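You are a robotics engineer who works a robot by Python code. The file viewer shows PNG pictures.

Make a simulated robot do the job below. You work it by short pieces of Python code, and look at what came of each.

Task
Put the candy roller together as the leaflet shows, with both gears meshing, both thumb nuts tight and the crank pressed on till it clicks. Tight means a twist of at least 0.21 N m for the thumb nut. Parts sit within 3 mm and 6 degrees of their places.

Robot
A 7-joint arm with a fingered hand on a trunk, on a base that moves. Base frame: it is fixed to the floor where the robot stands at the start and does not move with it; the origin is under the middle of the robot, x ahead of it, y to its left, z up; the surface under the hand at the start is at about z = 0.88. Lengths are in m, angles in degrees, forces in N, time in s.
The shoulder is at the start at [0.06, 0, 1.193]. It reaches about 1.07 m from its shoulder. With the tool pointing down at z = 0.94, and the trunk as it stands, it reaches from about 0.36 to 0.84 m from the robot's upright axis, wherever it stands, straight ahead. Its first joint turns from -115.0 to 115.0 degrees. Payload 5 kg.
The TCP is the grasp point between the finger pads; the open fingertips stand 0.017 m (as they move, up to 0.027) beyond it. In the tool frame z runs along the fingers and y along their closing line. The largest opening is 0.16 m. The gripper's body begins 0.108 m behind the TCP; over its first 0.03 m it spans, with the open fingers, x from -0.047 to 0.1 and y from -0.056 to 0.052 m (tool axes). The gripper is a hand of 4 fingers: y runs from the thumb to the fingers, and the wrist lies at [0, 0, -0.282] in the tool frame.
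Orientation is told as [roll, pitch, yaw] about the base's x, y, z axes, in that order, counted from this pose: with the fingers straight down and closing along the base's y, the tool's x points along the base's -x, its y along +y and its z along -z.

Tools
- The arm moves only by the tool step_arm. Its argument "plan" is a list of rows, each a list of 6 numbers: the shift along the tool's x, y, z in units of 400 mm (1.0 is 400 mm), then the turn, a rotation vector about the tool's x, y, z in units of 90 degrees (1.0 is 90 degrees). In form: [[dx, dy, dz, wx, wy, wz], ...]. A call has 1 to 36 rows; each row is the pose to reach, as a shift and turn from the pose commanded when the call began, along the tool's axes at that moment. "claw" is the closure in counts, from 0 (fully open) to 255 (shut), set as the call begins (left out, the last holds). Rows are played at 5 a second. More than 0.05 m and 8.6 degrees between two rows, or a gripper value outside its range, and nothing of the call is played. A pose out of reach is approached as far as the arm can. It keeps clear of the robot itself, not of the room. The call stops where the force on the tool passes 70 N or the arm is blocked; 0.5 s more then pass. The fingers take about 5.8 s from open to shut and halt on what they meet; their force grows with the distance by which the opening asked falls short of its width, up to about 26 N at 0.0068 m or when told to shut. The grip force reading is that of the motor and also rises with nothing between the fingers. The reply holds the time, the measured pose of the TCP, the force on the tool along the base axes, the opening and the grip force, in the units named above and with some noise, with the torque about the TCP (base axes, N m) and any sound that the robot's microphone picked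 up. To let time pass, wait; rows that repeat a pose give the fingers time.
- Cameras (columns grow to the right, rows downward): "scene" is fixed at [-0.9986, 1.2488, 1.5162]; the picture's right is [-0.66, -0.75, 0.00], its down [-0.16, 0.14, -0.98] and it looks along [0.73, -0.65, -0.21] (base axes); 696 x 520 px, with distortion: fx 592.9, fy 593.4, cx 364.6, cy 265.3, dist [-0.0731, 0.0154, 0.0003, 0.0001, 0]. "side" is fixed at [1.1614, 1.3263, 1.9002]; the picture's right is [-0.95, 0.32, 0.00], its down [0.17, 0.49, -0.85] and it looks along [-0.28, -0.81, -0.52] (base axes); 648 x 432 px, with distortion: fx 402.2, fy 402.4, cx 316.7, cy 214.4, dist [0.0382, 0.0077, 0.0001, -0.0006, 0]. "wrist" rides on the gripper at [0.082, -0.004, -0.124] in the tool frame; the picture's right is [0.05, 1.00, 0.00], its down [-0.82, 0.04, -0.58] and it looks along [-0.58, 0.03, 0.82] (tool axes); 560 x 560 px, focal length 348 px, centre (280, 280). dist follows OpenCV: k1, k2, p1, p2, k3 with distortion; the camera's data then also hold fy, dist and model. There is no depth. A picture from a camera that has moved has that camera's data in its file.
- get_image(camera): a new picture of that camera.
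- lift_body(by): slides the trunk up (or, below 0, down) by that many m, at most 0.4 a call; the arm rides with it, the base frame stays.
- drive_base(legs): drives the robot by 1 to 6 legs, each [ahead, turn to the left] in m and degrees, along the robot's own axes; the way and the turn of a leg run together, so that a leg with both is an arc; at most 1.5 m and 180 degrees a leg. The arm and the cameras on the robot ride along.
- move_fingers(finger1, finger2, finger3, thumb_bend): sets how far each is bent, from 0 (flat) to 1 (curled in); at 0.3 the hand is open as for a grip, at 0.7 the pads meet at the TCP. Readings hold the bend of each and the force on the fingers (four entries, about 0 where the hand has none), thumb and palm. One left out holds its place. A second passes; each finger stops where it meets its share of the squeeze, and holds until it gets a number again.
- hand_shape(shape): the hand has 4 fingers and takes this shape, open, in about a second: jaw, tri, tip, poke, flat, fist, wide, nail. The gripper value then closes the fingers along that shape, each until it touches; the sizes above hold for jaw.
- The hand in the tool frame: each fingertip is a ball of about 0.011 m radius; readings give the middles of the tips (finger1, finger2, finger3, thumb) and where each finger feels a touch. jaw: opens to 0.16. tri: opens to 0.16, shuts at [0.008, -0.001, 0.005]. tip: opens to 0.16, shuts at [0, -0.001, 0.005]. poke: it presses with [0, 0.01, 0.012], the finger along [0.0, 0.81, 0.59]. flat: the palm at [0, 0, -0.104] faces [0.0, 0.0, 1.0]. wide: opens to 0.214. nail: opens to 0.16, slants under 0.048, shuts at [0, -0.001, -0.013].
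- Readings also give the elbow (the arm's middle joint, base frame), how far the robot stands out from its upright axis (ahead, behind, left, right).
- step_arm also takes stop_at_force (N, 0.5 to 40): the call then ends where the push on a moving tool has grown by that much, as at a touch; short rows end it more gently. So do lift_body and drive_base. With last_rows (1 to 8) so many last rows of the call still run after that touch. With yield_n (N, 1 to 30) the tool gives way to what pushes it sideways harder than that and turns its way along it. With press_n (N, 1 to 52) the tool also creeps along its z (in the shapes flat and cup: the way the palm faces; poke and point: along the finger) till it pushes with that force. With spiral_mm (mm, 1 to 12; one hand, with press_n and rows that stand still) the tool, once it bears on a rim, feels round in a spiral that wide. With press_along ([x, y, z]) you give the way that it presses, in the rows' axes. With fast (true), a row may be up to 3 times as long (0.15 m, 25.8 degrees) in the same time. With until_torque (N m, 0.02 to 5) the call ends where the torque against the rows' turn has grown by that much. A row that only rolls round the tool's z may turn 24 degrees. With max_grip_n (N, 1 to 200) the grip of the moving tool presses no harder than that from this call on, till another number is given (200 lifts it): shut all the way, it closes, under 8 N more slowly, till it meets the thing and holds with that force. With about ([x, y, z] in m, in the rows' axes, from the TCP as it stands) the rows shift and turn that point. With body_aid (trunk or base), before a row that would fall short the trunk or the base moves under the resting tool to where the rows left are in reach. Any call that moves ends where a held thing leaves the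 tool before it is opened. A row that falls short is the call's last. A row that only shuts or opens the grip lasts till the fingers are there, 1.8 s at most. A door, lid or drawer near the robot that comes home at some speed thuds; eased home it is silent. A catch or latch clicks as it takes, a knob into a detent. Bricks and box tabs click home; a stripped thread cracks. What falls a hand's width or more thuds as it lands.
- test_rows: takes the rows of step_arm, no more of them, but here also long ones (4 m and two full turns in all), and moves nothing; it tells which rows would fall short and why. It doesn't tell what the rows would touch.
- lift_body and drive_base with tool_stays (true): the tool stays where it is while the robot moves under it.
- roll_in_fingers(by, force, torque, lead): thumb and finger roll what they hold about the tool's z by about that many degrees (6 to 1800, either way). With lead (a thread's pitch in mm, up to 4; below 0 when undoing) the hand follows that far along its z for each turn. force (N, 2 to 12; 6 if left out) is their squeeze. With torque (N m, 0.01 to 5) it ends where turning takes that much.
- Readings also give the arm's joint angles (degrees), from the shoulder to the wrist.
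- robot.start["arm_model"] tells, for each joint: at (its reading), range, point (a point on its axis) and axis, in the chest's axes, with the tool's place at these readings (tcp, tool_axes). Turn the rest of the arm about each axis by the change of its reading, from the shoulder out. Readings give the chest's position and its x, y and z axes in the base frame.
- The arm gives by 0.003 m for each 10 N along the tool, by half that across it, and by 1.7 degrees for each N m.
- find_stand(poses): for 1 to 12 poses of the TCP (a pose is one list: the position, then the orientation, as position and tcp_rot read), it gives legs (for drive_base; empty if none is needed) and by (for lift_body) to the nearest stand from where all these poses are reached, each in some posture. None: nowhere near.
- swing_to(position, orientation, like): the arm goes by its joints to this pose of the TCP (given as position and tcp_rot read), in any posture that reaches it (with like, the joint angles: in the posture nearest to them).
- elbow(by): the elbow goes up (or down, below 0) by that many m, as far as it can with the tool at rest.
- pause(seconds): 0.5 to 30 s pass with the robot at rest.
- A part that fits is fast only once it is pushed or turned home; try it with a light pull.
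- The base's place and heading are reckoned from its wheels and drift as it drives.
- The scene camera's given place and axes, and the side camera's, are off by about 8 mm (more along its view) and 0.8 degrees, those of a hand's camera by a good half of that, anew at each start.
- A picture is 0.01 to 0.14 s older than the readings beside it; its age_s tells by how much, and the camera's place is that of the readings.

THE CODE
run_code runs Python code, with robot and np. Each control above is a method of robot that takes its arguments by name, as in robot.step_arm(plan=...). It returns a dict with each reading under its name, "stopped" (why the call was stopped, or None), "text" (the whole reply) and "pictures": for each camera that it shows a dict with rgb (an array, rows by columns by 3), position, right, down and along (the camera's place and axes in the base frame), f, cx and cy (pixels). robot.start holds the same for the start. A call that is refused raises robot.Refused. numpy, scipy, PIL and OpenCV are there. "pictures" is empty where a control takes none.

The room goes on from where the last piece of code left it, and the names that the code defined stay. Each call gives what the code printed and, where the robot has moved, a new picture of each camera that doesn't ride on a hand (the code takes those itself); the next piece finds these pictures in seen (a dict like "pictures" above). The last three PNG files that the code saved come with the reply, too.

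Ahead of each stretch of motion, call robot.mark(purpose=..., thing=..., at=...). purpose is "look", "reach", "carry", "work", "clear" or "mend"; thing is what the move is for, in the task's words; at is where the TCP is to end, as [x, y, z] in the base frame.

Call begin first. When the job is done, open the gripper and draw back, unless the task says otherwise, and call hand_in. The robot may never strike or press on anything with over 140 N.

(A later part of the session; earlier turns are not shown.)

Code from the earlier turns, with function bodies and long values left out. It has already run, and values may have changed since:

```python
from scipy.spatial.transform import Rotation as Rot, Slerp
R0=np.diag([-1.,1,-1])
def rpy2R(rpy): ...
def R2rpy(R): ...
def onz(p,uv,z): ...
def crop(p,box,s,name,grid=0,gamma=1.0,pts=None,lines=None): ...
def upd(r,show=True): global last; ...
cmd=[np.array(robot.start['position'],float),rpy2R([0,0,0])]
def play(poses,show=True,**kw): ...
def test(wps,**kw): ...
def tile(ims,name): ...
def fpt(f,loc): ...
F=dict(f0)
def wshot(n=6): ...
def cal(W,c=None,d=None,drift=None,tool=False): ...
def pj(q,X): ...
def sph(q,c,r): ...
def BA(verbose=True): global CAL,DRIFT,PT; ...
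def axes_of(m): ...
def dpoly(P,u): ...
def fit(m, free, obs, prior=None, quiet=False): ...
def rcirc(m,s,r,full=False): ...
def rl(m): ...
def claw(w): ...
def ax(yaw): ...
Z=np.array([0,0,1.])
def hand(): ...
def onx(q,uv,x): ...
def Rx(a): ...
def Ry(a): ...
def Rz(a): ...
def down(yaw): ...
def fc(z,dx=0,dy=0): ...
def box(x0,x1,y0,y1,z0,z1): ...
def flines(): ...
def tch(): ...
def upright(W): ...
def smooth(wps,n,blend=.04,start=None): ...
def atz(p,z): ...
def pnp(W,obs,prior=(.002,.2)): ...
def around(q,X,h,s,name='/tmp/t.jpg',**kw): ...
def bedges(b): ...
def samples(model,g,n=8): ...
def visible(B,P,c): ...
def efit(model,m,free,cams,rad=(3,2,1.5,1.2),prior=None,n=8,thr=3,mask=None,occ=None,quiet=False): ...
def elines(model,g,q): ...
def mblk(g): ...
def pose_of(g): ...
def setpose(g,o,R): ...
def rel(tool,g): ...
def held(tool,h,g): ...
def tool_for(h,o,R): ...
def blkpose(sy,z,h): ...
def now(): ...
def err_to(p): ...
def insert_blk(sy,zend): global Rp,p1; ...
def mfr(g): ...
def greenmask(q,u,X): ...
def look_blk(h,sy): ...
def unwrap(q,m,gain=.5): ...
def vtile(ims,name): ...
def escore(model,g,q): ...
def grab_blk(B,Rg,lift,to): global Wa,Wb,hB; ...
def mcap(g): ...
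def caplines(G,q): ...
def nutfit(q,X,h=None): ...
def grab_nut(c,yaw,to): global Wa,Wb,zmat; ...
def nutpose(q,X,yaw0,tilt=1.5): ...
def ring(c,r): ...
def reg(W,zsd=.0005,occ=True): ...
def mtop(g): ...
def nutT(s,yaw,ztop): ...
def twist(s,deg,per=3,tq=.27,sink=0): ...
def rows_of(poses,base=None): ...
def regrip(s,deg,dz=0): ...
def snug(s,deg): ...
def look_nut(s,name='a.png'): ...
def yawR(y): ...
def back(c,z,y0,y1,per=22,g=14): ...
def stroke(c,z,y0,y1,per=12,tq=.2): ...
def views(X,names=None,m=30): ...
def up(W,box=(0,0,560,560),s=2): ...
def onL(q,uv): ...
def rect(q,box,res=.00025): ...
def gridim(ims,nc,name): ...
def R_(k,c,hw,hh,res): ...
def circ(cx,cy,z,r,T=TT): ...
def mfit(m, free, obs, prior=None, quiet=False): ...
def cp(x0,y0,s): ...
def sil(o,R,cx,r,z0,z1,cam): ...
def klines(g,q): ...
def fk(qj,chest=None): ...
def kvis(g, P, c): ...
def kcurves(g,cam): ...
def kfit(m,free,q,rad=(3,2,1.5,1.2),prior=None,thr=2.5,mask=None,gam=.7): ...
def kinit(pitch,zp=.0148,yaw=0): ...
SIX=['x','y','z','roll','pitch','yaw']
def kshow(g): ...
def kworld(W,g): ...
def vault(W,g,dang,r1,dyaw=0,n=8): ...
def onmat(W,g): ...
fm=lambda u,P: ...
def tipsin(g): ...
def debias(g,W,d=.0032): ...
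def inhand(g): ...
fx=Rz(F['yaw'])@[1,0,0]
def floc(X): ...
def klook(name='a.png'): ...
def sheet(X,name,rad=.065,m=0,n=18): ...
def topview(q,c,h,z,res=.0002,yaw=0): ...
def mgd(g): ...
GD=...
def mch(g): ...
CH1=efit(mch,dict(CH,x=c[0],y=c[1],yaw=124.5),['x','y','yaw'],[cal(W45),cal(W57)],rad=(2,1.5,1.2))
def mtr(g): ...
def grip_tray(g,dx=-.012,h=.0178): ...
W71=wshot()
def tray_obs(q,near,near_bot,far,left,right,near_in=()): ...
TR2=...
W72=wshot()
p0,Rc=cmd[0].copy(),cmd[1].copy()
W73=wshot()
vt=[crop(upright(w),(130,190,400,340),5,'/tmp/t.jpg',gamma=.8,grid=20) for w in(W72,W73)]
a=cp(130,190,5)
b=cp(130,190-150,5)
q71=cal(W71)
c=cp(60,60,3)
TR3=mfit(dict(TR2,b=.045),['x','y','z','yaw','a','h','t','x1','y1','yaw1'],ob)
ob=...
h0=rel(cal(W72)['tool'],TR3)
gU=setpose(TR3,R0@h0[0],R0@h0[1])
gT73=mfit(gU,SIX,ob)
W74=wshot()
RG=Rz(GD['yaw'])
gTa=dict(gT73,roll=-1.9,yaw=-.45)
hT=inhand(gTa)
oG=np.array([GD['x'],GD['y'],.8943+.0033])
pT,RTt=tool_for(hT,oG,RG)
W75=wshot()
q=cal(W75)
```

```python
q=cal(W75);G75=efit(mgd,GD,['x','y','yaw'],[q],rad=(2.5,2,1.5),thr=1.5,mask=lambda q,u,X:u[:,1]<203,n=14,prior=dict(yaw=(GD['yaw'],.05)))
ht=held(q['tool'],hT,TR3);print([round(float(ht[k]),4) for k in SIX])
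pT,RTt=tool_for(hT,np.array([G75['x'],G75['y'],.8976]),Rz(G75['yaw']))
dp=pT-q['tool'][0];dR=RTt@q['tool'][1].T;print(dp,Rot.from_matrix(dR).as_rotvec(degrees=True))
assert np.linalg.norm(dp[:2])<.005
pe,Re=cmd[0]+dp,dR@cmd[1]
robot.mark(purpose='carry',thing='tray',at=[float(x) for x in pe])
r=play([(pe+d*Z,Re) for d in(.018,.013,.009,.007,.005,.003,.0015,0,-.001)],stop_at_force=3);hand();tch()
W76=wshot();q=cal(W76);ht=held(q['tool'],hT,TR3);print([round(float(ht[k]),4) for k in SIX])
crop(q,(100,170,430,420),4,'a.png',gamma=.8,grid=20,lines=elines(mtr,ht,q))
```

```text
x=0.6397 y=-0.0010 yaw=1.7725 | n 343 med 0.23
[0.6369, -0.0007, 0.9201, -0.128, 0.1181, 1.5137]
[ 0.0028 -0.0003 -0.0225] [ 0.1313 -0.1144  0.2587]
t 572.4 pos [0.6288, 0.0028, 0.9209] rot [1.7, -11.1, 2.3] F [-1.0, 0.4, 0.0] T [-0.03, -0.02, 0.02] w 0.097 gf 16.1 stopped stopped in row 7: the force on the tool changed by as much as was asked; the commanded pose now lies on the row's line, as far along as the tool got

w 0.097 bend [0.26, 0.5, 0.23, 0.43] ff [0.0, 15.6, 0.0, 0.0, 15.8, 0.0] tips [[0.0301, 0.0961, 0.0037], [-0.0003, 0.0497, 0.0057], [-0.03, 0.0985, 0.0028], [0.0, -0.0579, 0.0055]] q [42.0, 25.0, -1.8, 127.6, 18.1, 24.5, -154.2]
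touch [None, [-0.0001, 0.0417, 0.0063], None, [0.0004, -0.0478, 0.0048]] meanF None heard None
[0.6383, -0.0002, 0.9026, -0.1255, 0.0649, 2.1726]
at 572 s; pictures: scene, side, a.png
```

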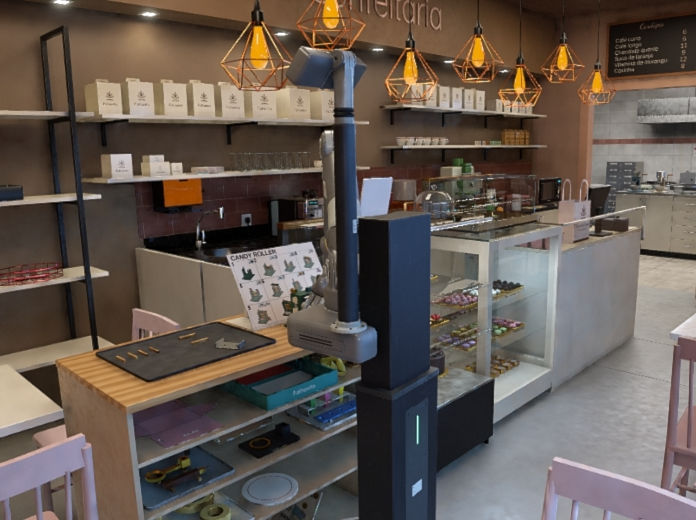

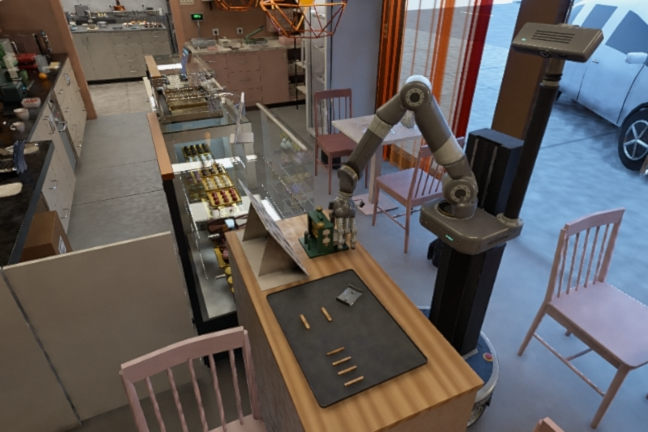

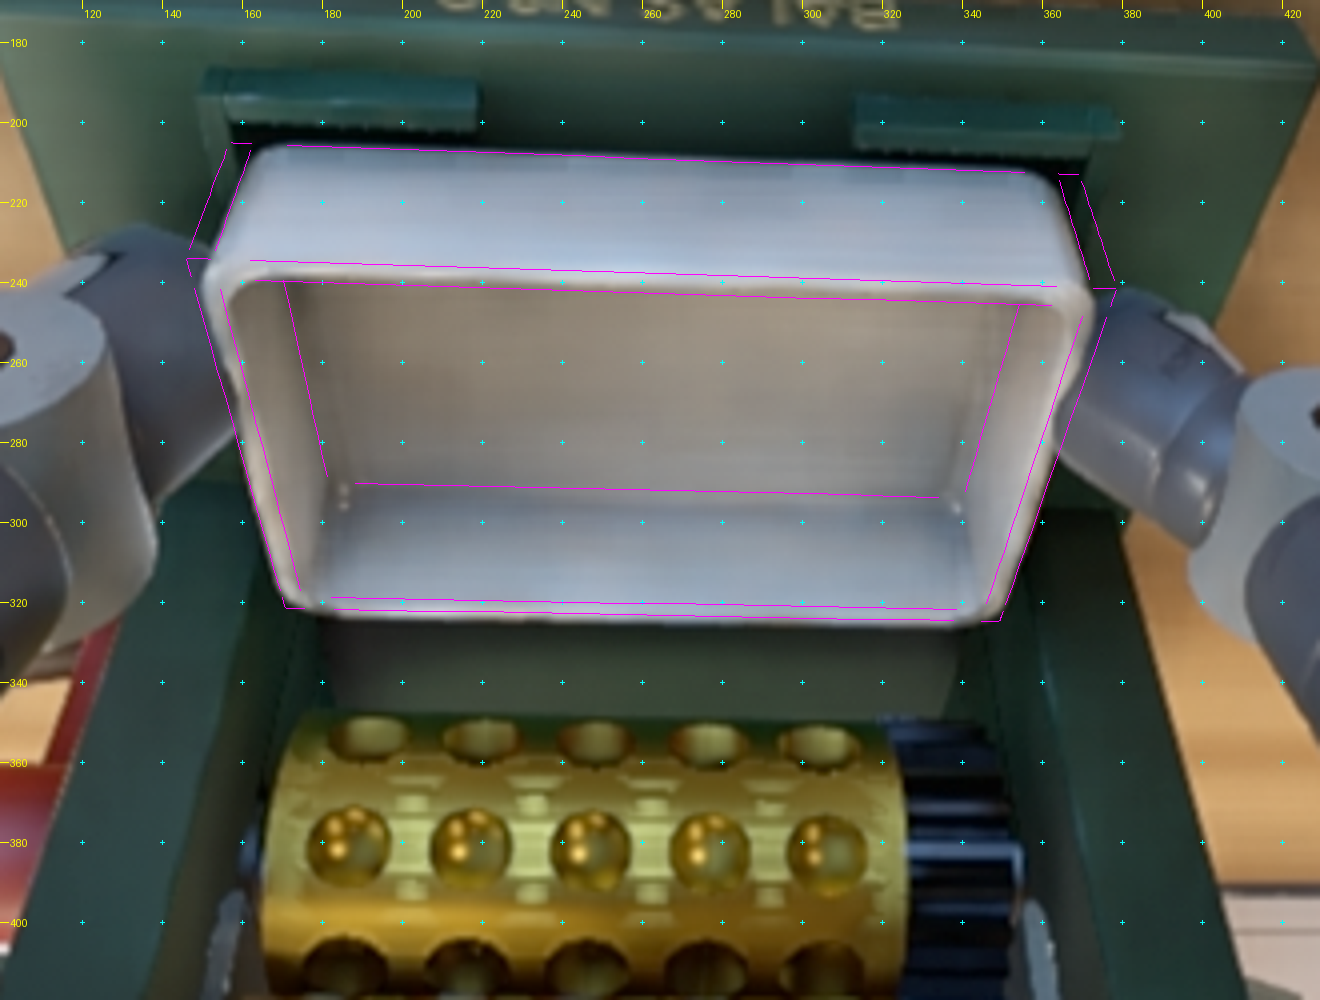

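```python
q=cal(W76);G76=efit(mgd,GD,['x','y','yaw'],[q],rad=(2.5,2,1.5),thr=1.5,mask=lambda q,u,X:u[:,1]<203+(u[:,0]-170)*.033,n=14,prior=dict(yaw=(GD['yaw'],.05)))
a=cp(100,170,4);og,Rg=pose_of(G76)
for z in(.8995,.901,.9026): print(z,[Rg.T@(onz(q,u,z)-og) for u in a((290,143),(1010,168))])
print('guide inner',[Rg.T@(onz(q,u,.8995)-og) for u in a((240,122),(470,132),(870,149),(1080,158))])
ob=tray_obs(q,a((290,260),(1020,286)),a((290,143),(1010,168)),a((350,620),(950,628)),a((219,360),(268,560)),a((1052,480),(1020,570)),a((290,280),(1010,304)))
t76=mfit(ht,SIX,ob);print(Rg.T@(pose_of(t76)[0]-og))
t76b=mfit(dict(ht,a=.0288,b=.0461,h=.019),SIX,ob);print(Rg.T@(pose_of(t76b)[0]-og))
tile([crop(q,(135,175,225,255),8,'/tmp/t.jpg',gamma=.6,grid=10),crop(q,(300,180,390,260),8,'/tmp/t.jpg',gamma=.6,grid=10)],'a.png')
```

```text
x=0.6388 y=0.0000 yaw=1.8608 | n 316 med 0.30
0.8995 [array([-0.0262, -0.0401,  0.0052]), array([-0.0271,  0.0379,  0.0052])]
0.901 [array([-0.0273, -0.0396,  0.0067]), array([-0.0281,  0.0374,  0.0067])]
0.9026 [array([-0.0284, -0.0392,  0.0083]), array([-0.0292,  0.0369,  0.0083])]
guide inner [array([-0.0286, -0.0449,  0.0052]), array([-0.0286, -0.0208,  0.0052]), array([-0.0287,  0.0221,  0.0052]), array([-0.0288,  0.0453,  0.0052])]
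x=0.6382(0.0003) y=-0.0000(0.0001) z=0.9034(0.0002) roll=-1.3572(0.3921) pitch=-1.0812(0.2499) yaw=1.1451(0.3295) | rms 0.56 max 1.40
[-0.0006 -0.      0.0091]
x=0.6409(0.0003) y=0.0002(0.0001) z=0.9006(0.0002) roll=-1.4216(0.3898) pitch=-0.8106(0.2488) yaw=1.0821(0.3292) | rms 0.59 max 1.46
[0.0021 0.0001 0.0063]
at 572 s; pictures: a.png
```

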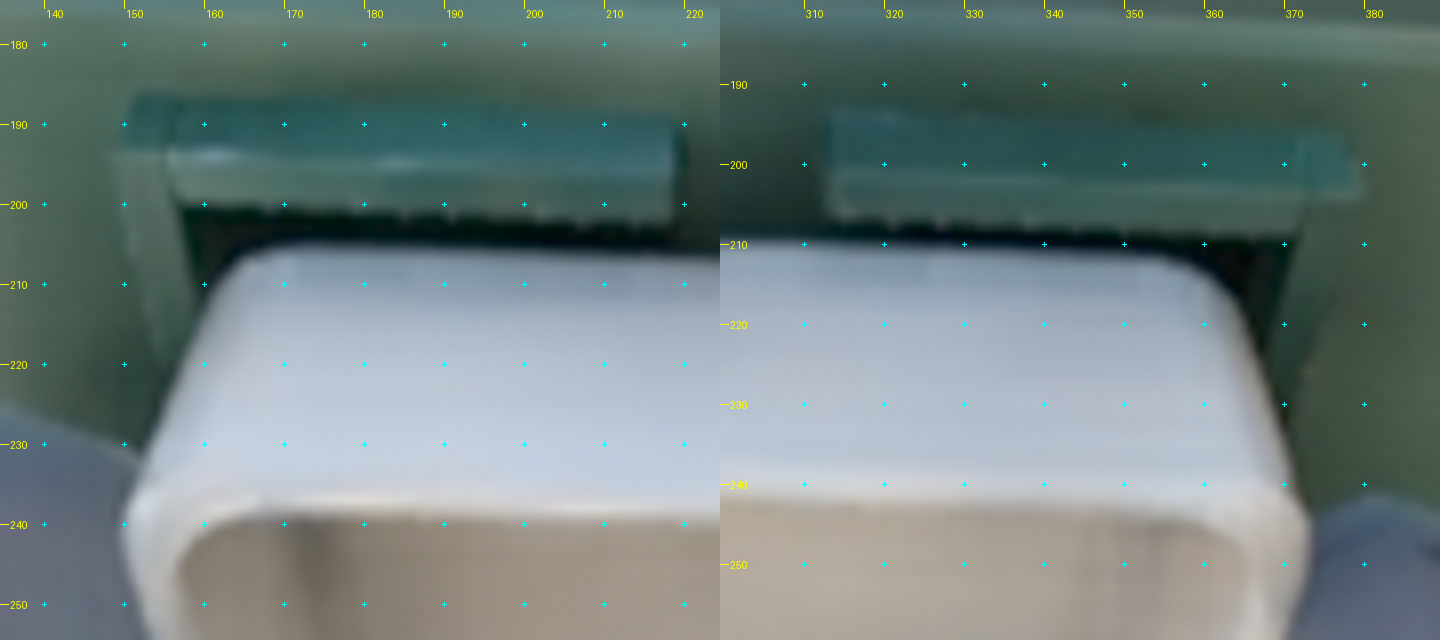

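```python
p0,Rc=cmd[0].copy(),cmd[1].copy();Re=Rz(-.55)@Rc;pe=p0-.0011*fx
robot.mark(purpose='carry',thing='tray',at=[float(x) for x in pe-.0055*Z])
r=play([(pe+d*Z,Re) for d in(.0004,-.0005,-.0015,-.003,-.0042,-.0052,-.006,-.007)],stop_at_force=3);hand();tch()
W77=wshot();q=cal(W77);ht=held(q['tool'],hT,TR3);print([round(float(ht[k]),4) for k in SIX])
crop(q,(100,170,430,420),4,'a.png',gamma=.7,grid=20)
```

```text
t 574.6 pos [0.6268, 0.0016, 0.9142] rot [1.7, -11.0, 1.7] F [-0.8, 0.6, 0.1] T [-0.01, 0.02, 0.0] w 0.0967 gf 16.1 stopped stopped in row 8: the force on the tool changed by as much as was asked; the commanded pose now lies on the row's line, as far along as the tool got

w 0.0967 bend [0.26, 0.5, 0.23, 0.43] ff [0.1, 15.8, 0.0, 0.1, 16.2, 0.1] tips [[0.0301, 0.0961, 0.0037], [-0.0003, 0.0497, 0.0057], [-0.03, 0.0985, 0.0028], [0.0, -0.0579, 0.0055]] q [42.3, 25.6, -1.5, 127.6, 18.6, 23.6, -154.0]
touch [None, [-0.0003, 0.0418, 0.0067], None, [-0.0003, -0.048, 0.0054]] meanF None heard None
[0.6375, -0.0006, 0.8972, -0.1026, 0.1669, 1.5284]
at 575 s; pictures: scene, side, a.png
```

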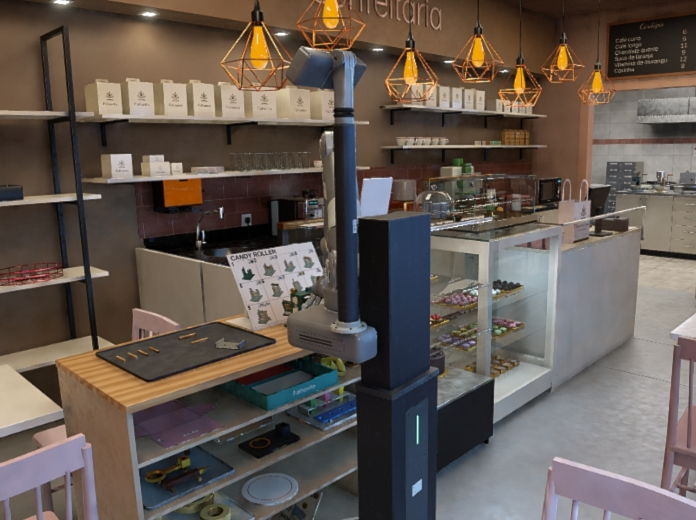

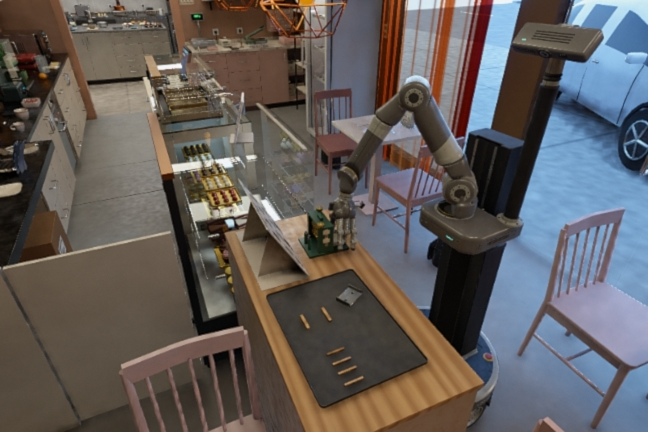

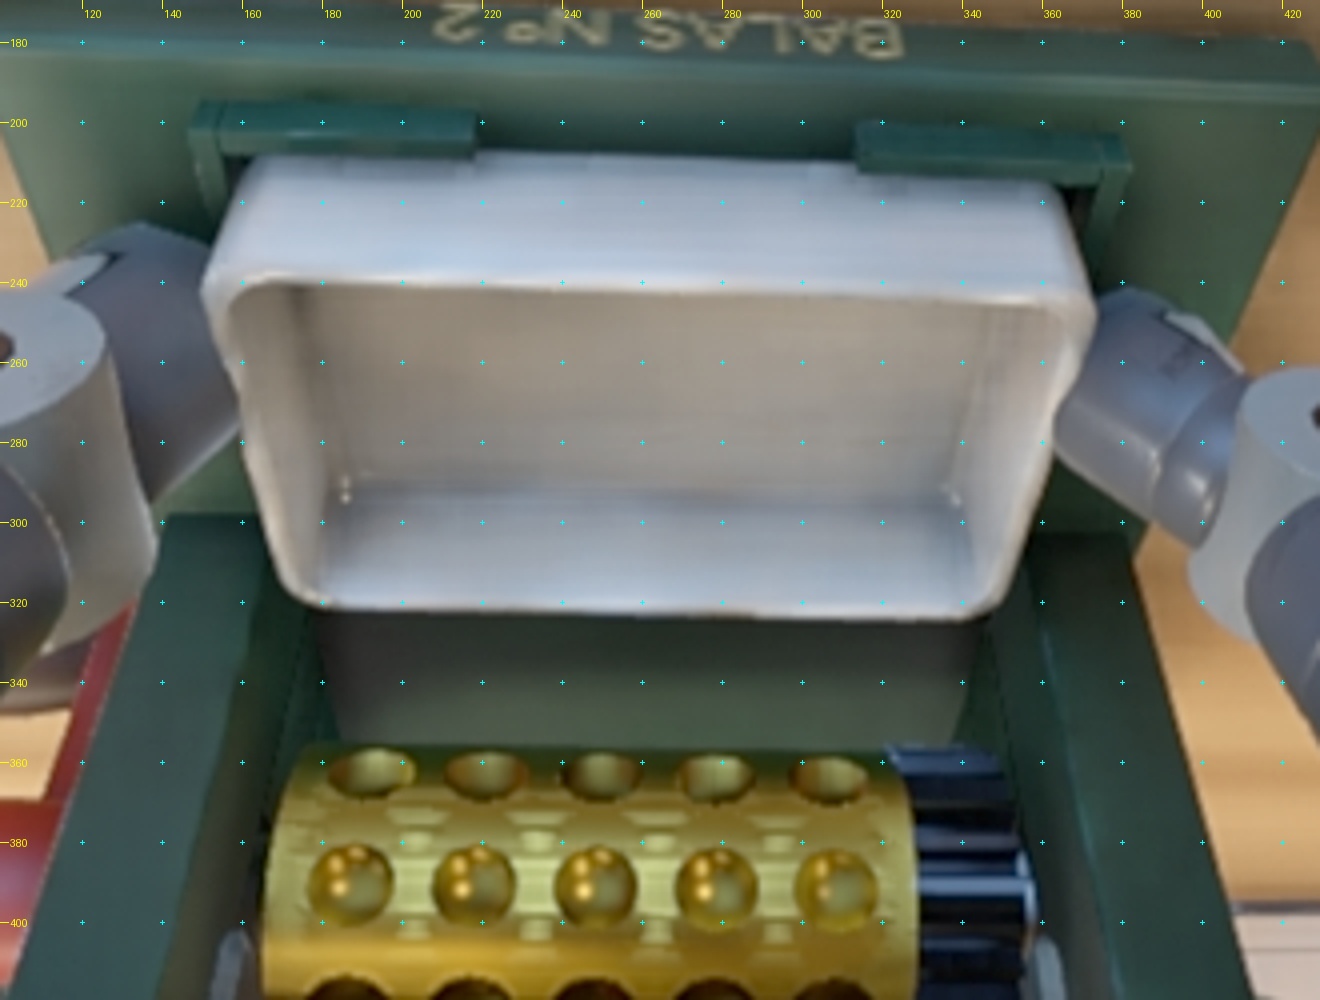

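```python
p0,Rc=cmd[0].copy(),cmd[1].copy();pU=p0-.075*Rc[:,2]+[-.012,.004,0]
robot.mark(purpose='clear',thing='tray',at=[float(x) for x in pU])
r=play([(p0,Rc)]*4+smooth([(p0-.03*Rc[:,2],Rc),(pU,Rc)],8),claw=claw(.108));hand();tch()
W78=wshot();q=cal(W78);cmd[0],cmd[1]=q['tool'][0].copy(),q['tool'][1].copy()
gt=dict(TR3,x=GD['x']-.0015,y=GD['y'],z=.8976,yaw=GD['yaw'])
crop(q,(110,80,430,400),4,'a.png',gamma=.7,lines=elines(mtr,gt,q))
around(q,fpt(F,(-.01,.04,.955)),45,10,'b.png',gamma=.5,grid=None)
```

```text
t 578.1 pos [0.6018, 0.0032, 0.9871] rot [1.7, -11.0, 1.7] F [-0.6, 0.0, 0.0] T [-0.02, 0.01, 0.01] w 0.1078 gf 0.1 stopped None
w 0.1078 bend [0.01, 0.43, 0.01, 0.43] ff [0.0, 0.1, 0.0, 0.0, 0.0, 0.1] tips [[0.0301, 0.1246, -0.0152], [0.0002, 0.0637, 0.0054], [-0.0298, 0.1239, -0.0148], [-0.0003, -0.0667, 0.0042]] q [40.9, 13.7, -5.0, 130.5, 10.2, 34.1, -152.1]
touch None meanF None heard None
at 578 s; pictures: scene, side, a.png, b.png
```

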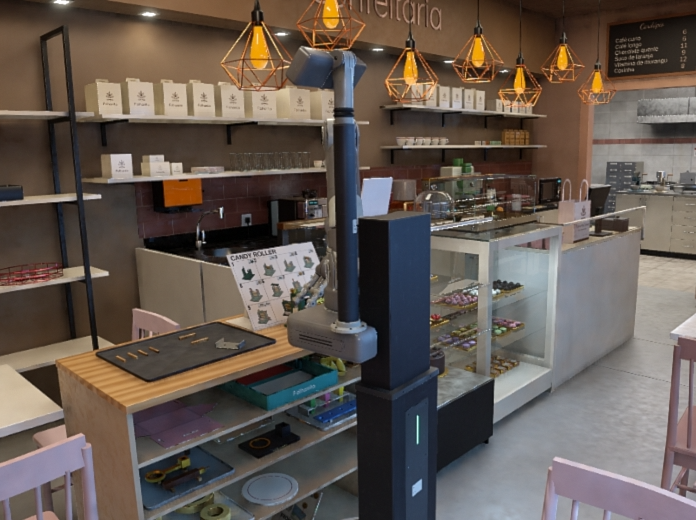

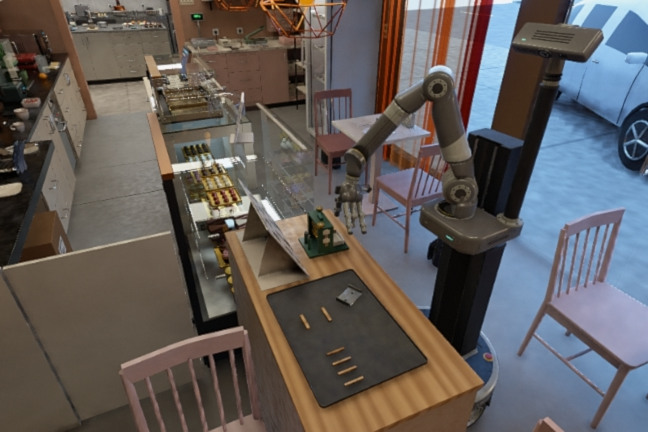

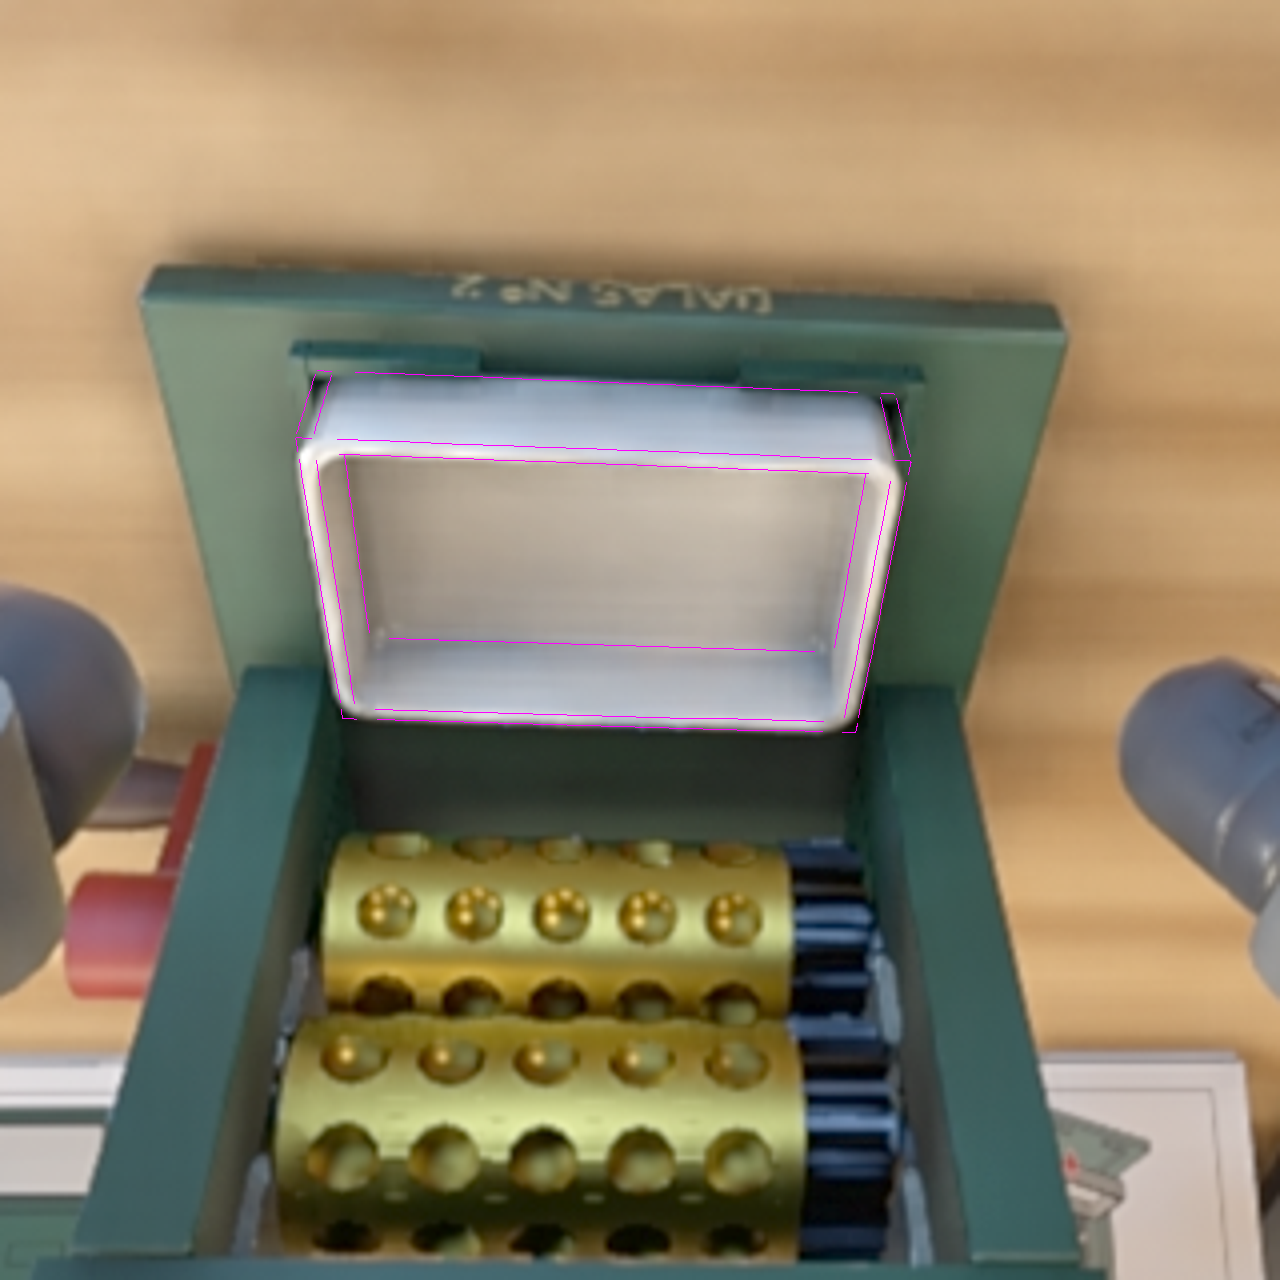

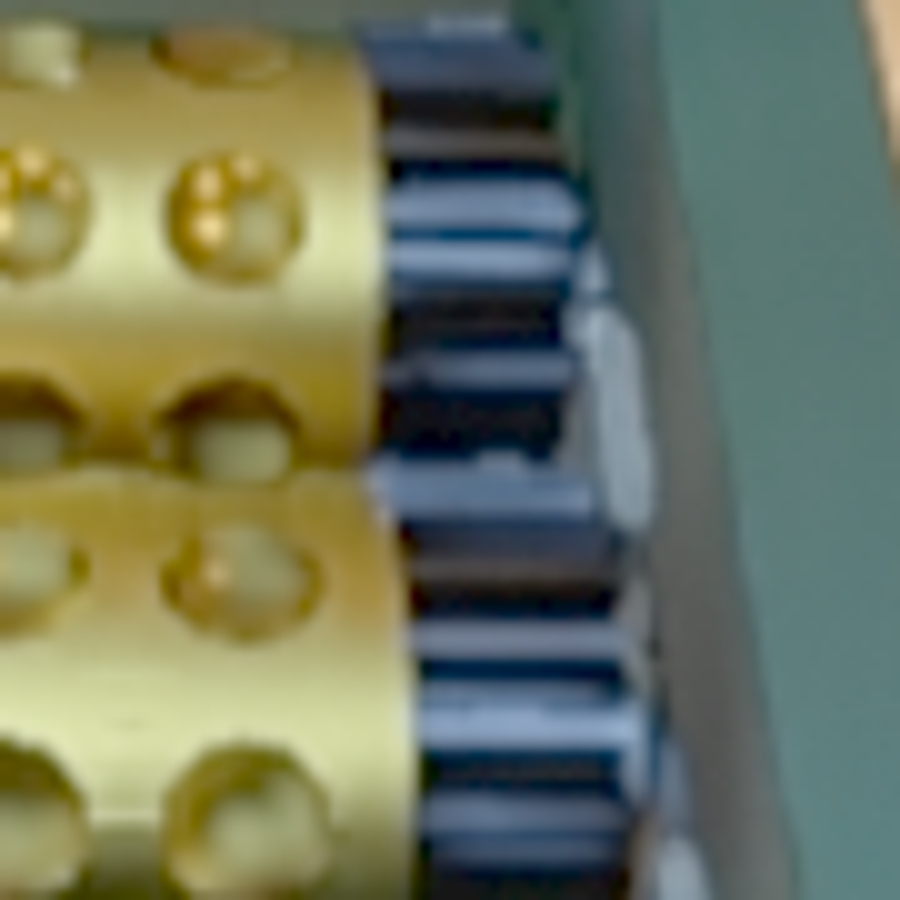

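```python
Ws={k:v for k,v in globals().items() if k[0]=='W' and k[1:].isdigit()}
print([(k,d) for k,u,d,_ in views([.817,.367,.896],m=5) if int(k[1:])>40])
tile([topview(cal(Ws[k]),(.81,.38),.06,.896) for k in('W52','W61','W64')],'a.png')
CH2=dict(CH1,yaw=CH1['yaw']-180)
def grip_ch(g,lam,dx,h=.0135,roll=1.3):
    o,R=pose_of(g);Rt=rpy2R([roll,lam,g['yaw']]);return o+R@[dx,0,h]-Rt@np.array([0,-.002,.0048]),Rt
for lam,dx in((20,.014),(15,.016),(12,.018)):
    p,R=grip_ch(CH2,lam,dx);print(lam,[p+R@t for t in([-.03,.125,-.015],[-.03,.111,-.004],[-.03,.106,-.0015],[-.03,.096,.004])])
crop(upright(W75),(330,150,560,560),3,'b.png',gamma=.7,grid=20)
```

```text
[('W41', 0.472), ('W42', 0.461), ('W43', 0.459), ('W44', 0.479), ('W45', 0.471), ('W46', 0.445), ('W52', 0.249), ('W55', 0.593), ('W57', 0.269), ('W58', 0.242), ('W59', 0.248), ('W60', 0.248), ('W61', 0.243), ('W62', 0.232), ('W63', 0.231), ('W64', 0.258), ('W71', 0.218)]
20 [array([0.8461, 0.366 , 0.9095]), array([0.8324, 0.3617, 0.8989]), array([0.8278, 0.3598, 0.8965]), array([0.8185, 0.356 , 0.8911])]
15 [array([0.8466, 0.3653, 0.9126]), array([0.8335, 0.3602, 0.9017]), array([0.829 , 0.358 , 0.8992]), array([0.8199, 0.3539, 0.8937])]
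12 [array([0.8472, 0.3643, 0.9144]), array([0.8344, 0.3587, 0.9034]), array([0.83  , 0.3564, 0.9008]), array([0.8211, 0.352 , 0.8952])]
at 578 s; pictures: a.png, b.png
```

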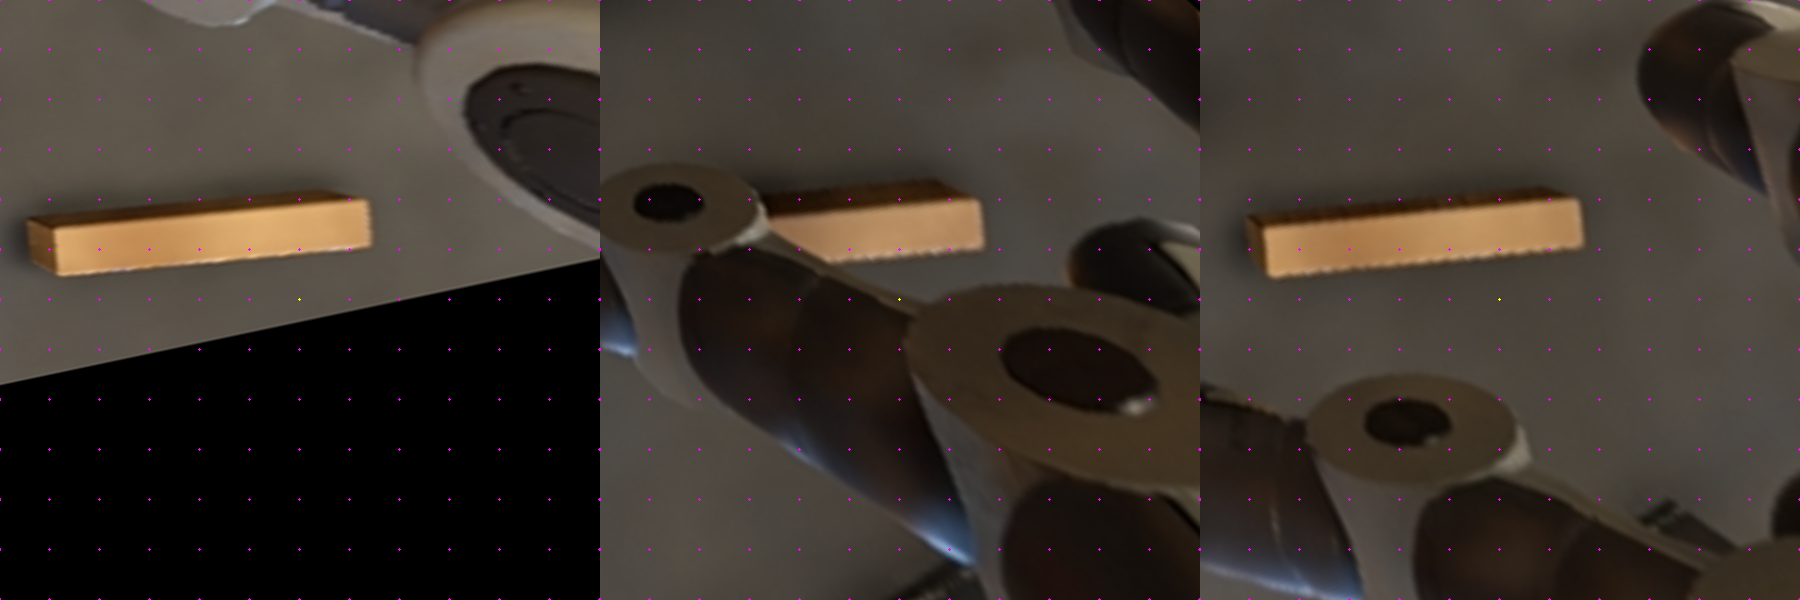

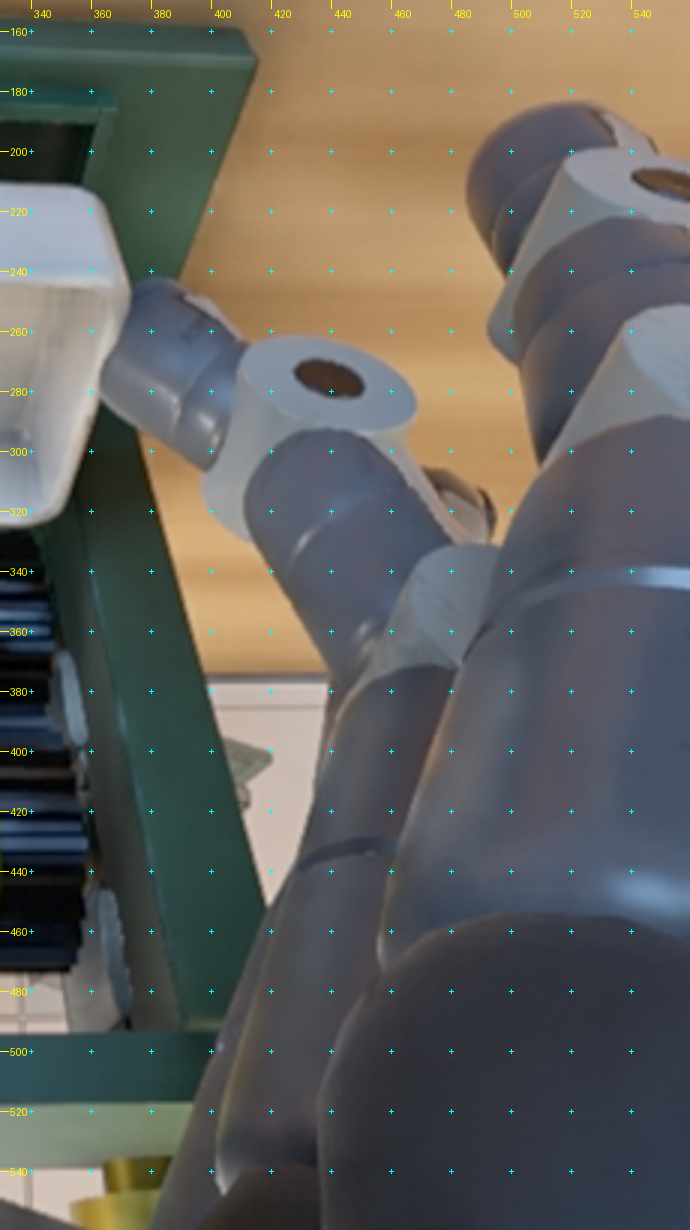

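```python
gC,RC=grip_ch(CH2,19,.014);hv=gC-.045*RC[:,2];print(gC,hv-.282*RC[:,2])
robot.mark(purpose='reach',thing='chute',at=[float(x) for x in gC])
r=play(smooth([([.595,.16,1.01],rpy2R([1.5,-5,-12])),([.715,.305,1.0],rpy2R([1.3,16,-52])),(hv,RC)],20,blend=.06));hand()
W79=wshot();q=cal(W79);print(q['tool'][0]-cmd[0])
CH3=efit(mch,CH2,['x','y','yaw'],[q],rad=(4,3,2,1.5));_=efit(mch,CH3,['x','y','yaw','a','b','h','t'],[q],rad=(2,1.5))
def holes(g):
    o,R=pose_of(g);return [o+circ(0,s*.022,g['t'],.005)@R.T for s in(-1,1)]
crop(q,(150,130,400,300),5,'a.png',gamma=.8,grid=20,lines=elines(mch,CH3,q)+holes(CH3))
```

```text
[0.723  0.3263 0.9031] [0.7753 0.2333 1.2122]
t 582.5 pos [0.7311, 0.3125, 0.9467] rot [1.3, 18.7, -56.6] F [0.6, 1.0, -0.8] T [0.01, 0.01, 0.0] w 0.1078 gf 0.1 stopped None
w 0.1078 bend [0.01, 0.43, 0.01, 0.43] ff [0.0, 0.0, 0.0, 0.0, 0.0, 0.0] tips [[0.0301, 0.1246, -0.0152], [0.0002, 0.0637, 0.0054], [-0.0298, 0.1239, -0.0148], [-0.0003, -0.0667, 0.0042]] q [8.9, 35.7, 0.2, 103.2, 4.8, 60.8, -62.8]
[ 0.0006 -0.0014  0.0011]
x=0.7135 y=0.3370 yaw=-56.1099 | n 118 med 0.18
x=0.7141 y=0.3362 yaw=-56.0815 a=0.0315 b=0.0457 h=-4660001.3494 t=-0.0198 | n 44 med 0.07
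at 582 s; pictures: scene, side, a.png
```

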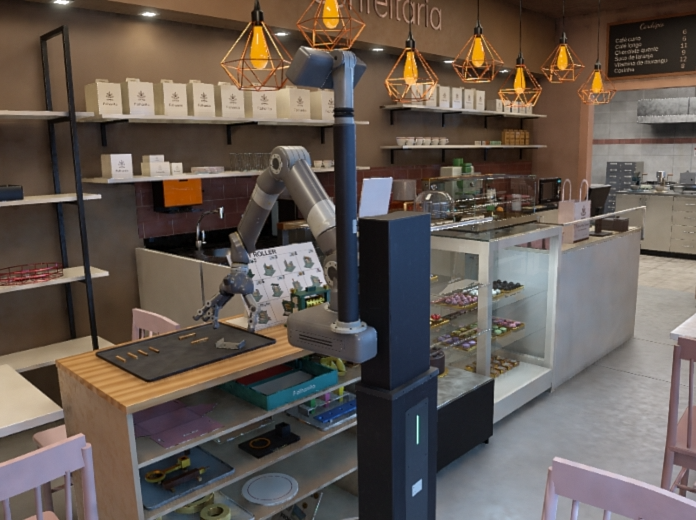

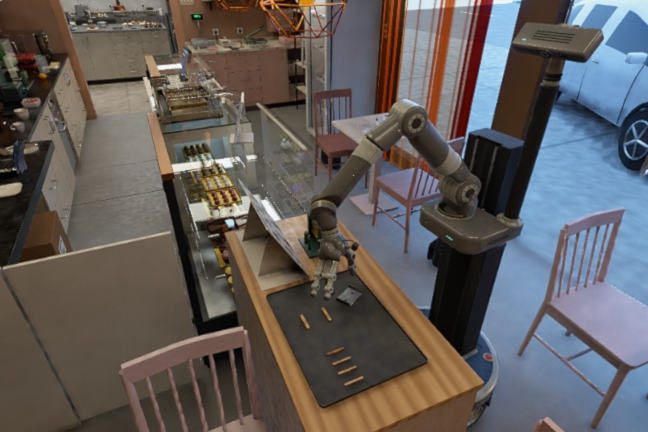

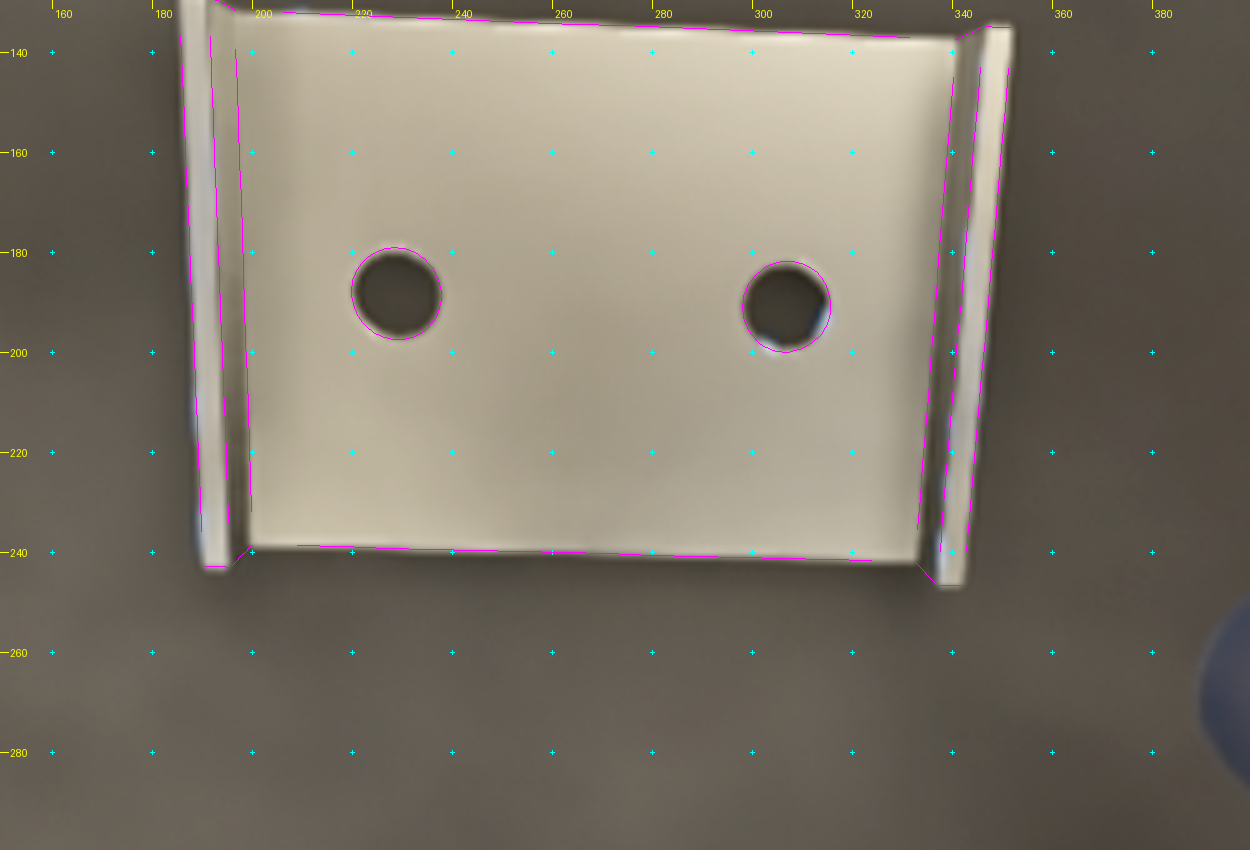

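```python
q=cal(W79);cmd[0]=cmd[0]+.7*(q['tool'][0]-cmd[0])
gC,RC=grip_ch(CH3,19,.014,h=.0128)
robot.mark(purpose='reach',thing='chute',at=[float(x) for x in gC])
r=play(smooth([(gC-.02*RC[:,2],RC),(gC,RC)],8,blend=.01),stop_at_force=3,claw=claw(.097),max_grip_n=18);hand();tch()
r=upd(robot.move_fingers(finger2=.62,thumb_bend=.62));print(r['text'].split('time_s')[0]);hand();tch()
W80=wshot();q=cal(W80);crop(q,(100,130,440,340),4,'a.png',gamma=.8,grid=20,lines=elines(mch,CH3,q)+holes(CH3));print(q['tool'][0]-gC)
```

```text
t 585.0 pos [0.7243, 0.3253, 0.9032] rot [1.5, 18.8, -56.1] F [-0.7, -0.4, 0.4] T [-0.04, 0.04, 0.01] w 0.0969 gf 0.1 stopped None
w 0.0969 bend [0.01, 0.46, 0.01, 0.46] ff [0.0, 0.0, 0.0, 0.1, 0.9, 0.1] tips [[0.0301, 0.1246, -0.0152], [0.0, 0.0594, 0.0056], [-0.0296, 0.1254, -0.0148], [0.0004, -0.0606, 0.0041]] q [7.5, 39.8, 0.0, 104.2, 8.5, 55.0, -63.1]
touch [None, None, None, [-0.008, -0.0686, 0.0172]] meanF None heard None
t 586.0 pos [0.7237, 0.3255, 0.9048] rot [1.4, 18.8, -56.1] F [-0.7, -1.0, 1.9] T [-0.02, 0.08, 0.03] w 0.165 gf 6.7 stopped None

w 0.165 bend [0.01, 0.5, 0.01, 0.51] ff [0.1, 5.3, 0.1, 0.0, 7.8, 0.0] tips [[0.0301, 0.1246, -0.0152], [-0.0001, 0.0504, 0.0061], [-0.0296, 0.1254, -0.0148], [0.0001, -0.0513, 0.004]] q [7.4, 39.7, 0.0, 104.2, 8.4, 55.1, -63.0]
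touch [None, [-0.0003, 0.0423, 0.007], None, [-0.0024, -0.0454, 0.0081]] meanF [-0.67, -0.85, 1.95] heard None
[0.0004 0.0004 0.0031]
at 586 s; pictures: scene, side, a.png
```

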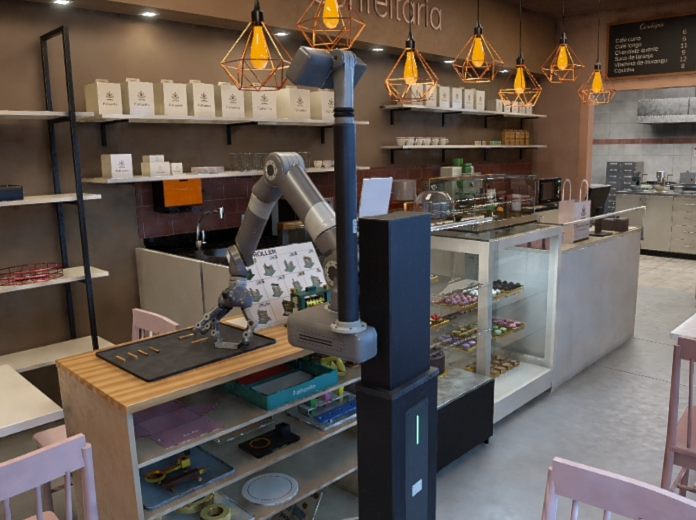

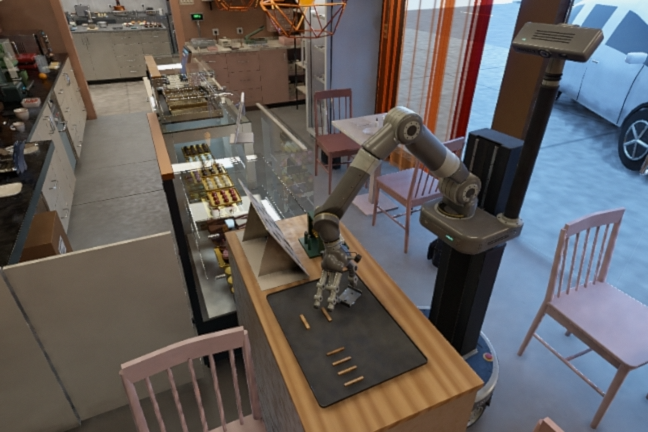

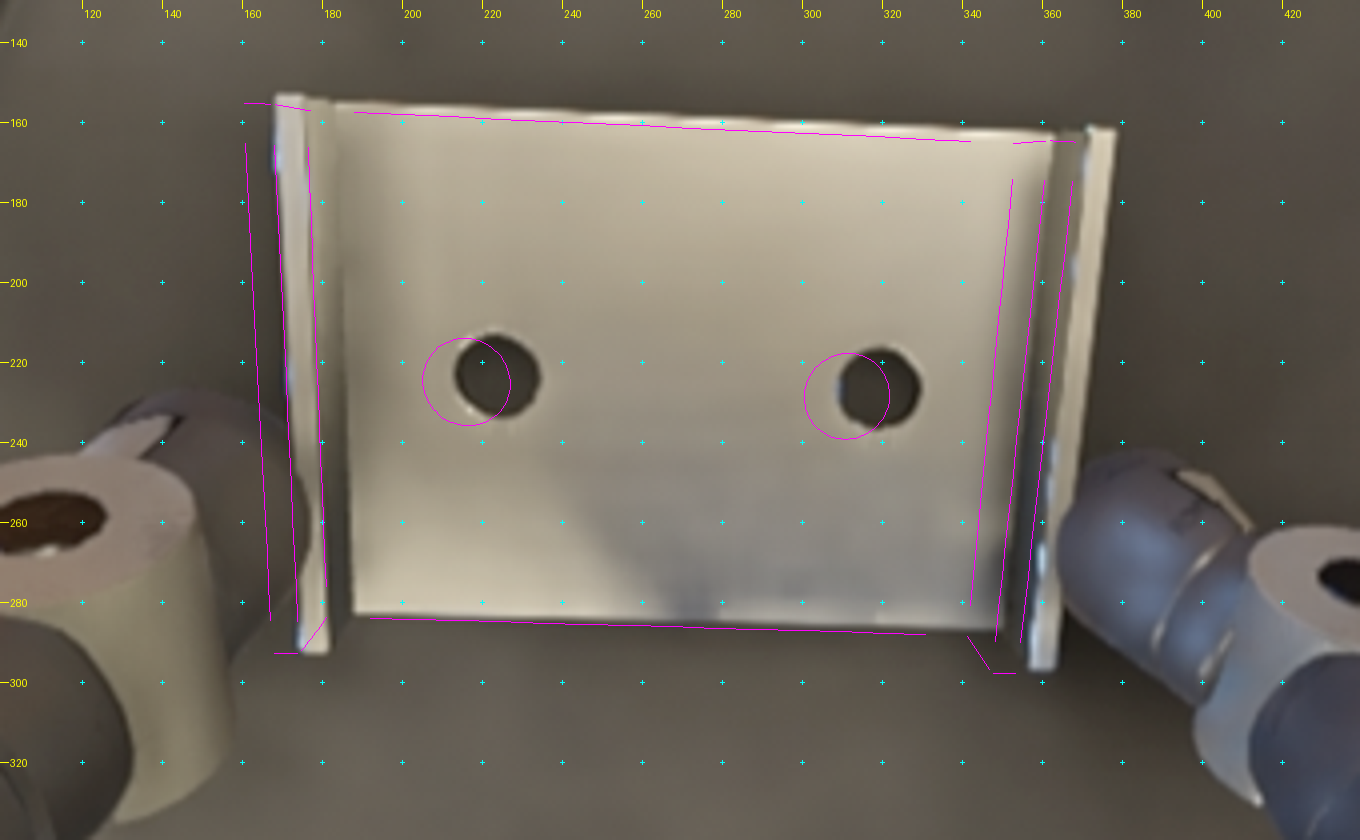

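```python
p0,Rc=cmd[0].copy(),cmd[1].copy()
robot.mark(purpose='carry',thing='chute',at=[.778,.005,.967])
r=play([(p0+[0,dy,dz],Rc) for dy,dz in((0,0),(0,0),(-.003,.0007),(-.009,.001),(-.015,.001),(-.020,.0015),(-.024,.004),(-.027,.01),(-.029,.018),(-.03,.026),(-.03,.03))],claw=255,max_grip_n=18);hand();tch()
W81=wshot();q=upright(W81)
C80=efit(mch,dict(CH3,x=CH3['x']+.003,y=CH3['y']+.0025),['x','y','yaw'],[cal(W80)],rad=(4,3,2,1.5));h0=rel(cal(W80)['tool'],C80);gU=setpose(C80,R0@h0[0],R0@h0[1]);print([round(float(gU[k]),4) for k in SIX])
cm=lambda q,u,X:~(((u[:,0]<180)|(u[:,0]>360))&(u[:,1]>235)&(u[:,1]<282))
gC80=efit(mch,gU,SIX,[upright(W80)],rad=(3,2,1.5),mask=cm,n=14)
gC81=efit(mch,gU,SIX,[q],rad=(5,4,3,2,1.5),mask=cm,n=14)
crop(q,(100,130,440,340),4,'a.png',gamma=.8,grid=20,lines=elines(mch,gC81,q)+holes(gC81))
```

```text
t 588.9 pos [0.7242, 0.297, 0.9336] rot [1.2, 19.1, -56.0] F [0.3, -0.2, -2.1] T [-0.03, 0.0, 0.01] w 0.0936 gf 18.1 stopped None
w 0.0936 bend [0.27, 0.5, 0.27, 0.46] ff [0.0, 17.5, 0.0, 0.0, 17.4, 0.1] tips [[0.0302, 0.0956, 0.0049], [0.0007, 0.0496, 0.0059], [-0.0299, 0.0943, 0.0045], [0.0003, -0.0505, 0.0044]] q [10.2, 36.7, -0.6, 104.3, 5.8, 59.7, -65.8]
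touch [None, [-0.0003, 0.0435, 0.0065], None, [0.0003, -0.0414, 0.0045]] meanF None heard None
x=0.7160 y=0.3399 yaw=-55.8877 | n 118 med 0.49
[-0.009, 0.0006, -0.0247, -1.4943, -18.8213, 0.6884]
x=-0.0096 y=0.0005 z=-0.0231 roll=-1.4106 pitch=-18.5987 yaw=0.7091 | n 207 med 0.19
x=-0.0088 y=0.0004 z=-0.0220 roll=-2.2895 pitch=-21.2199 yaw=1.0397 | n 196 med 0.19
at 589 s; pictures: scene, side, a.png
```

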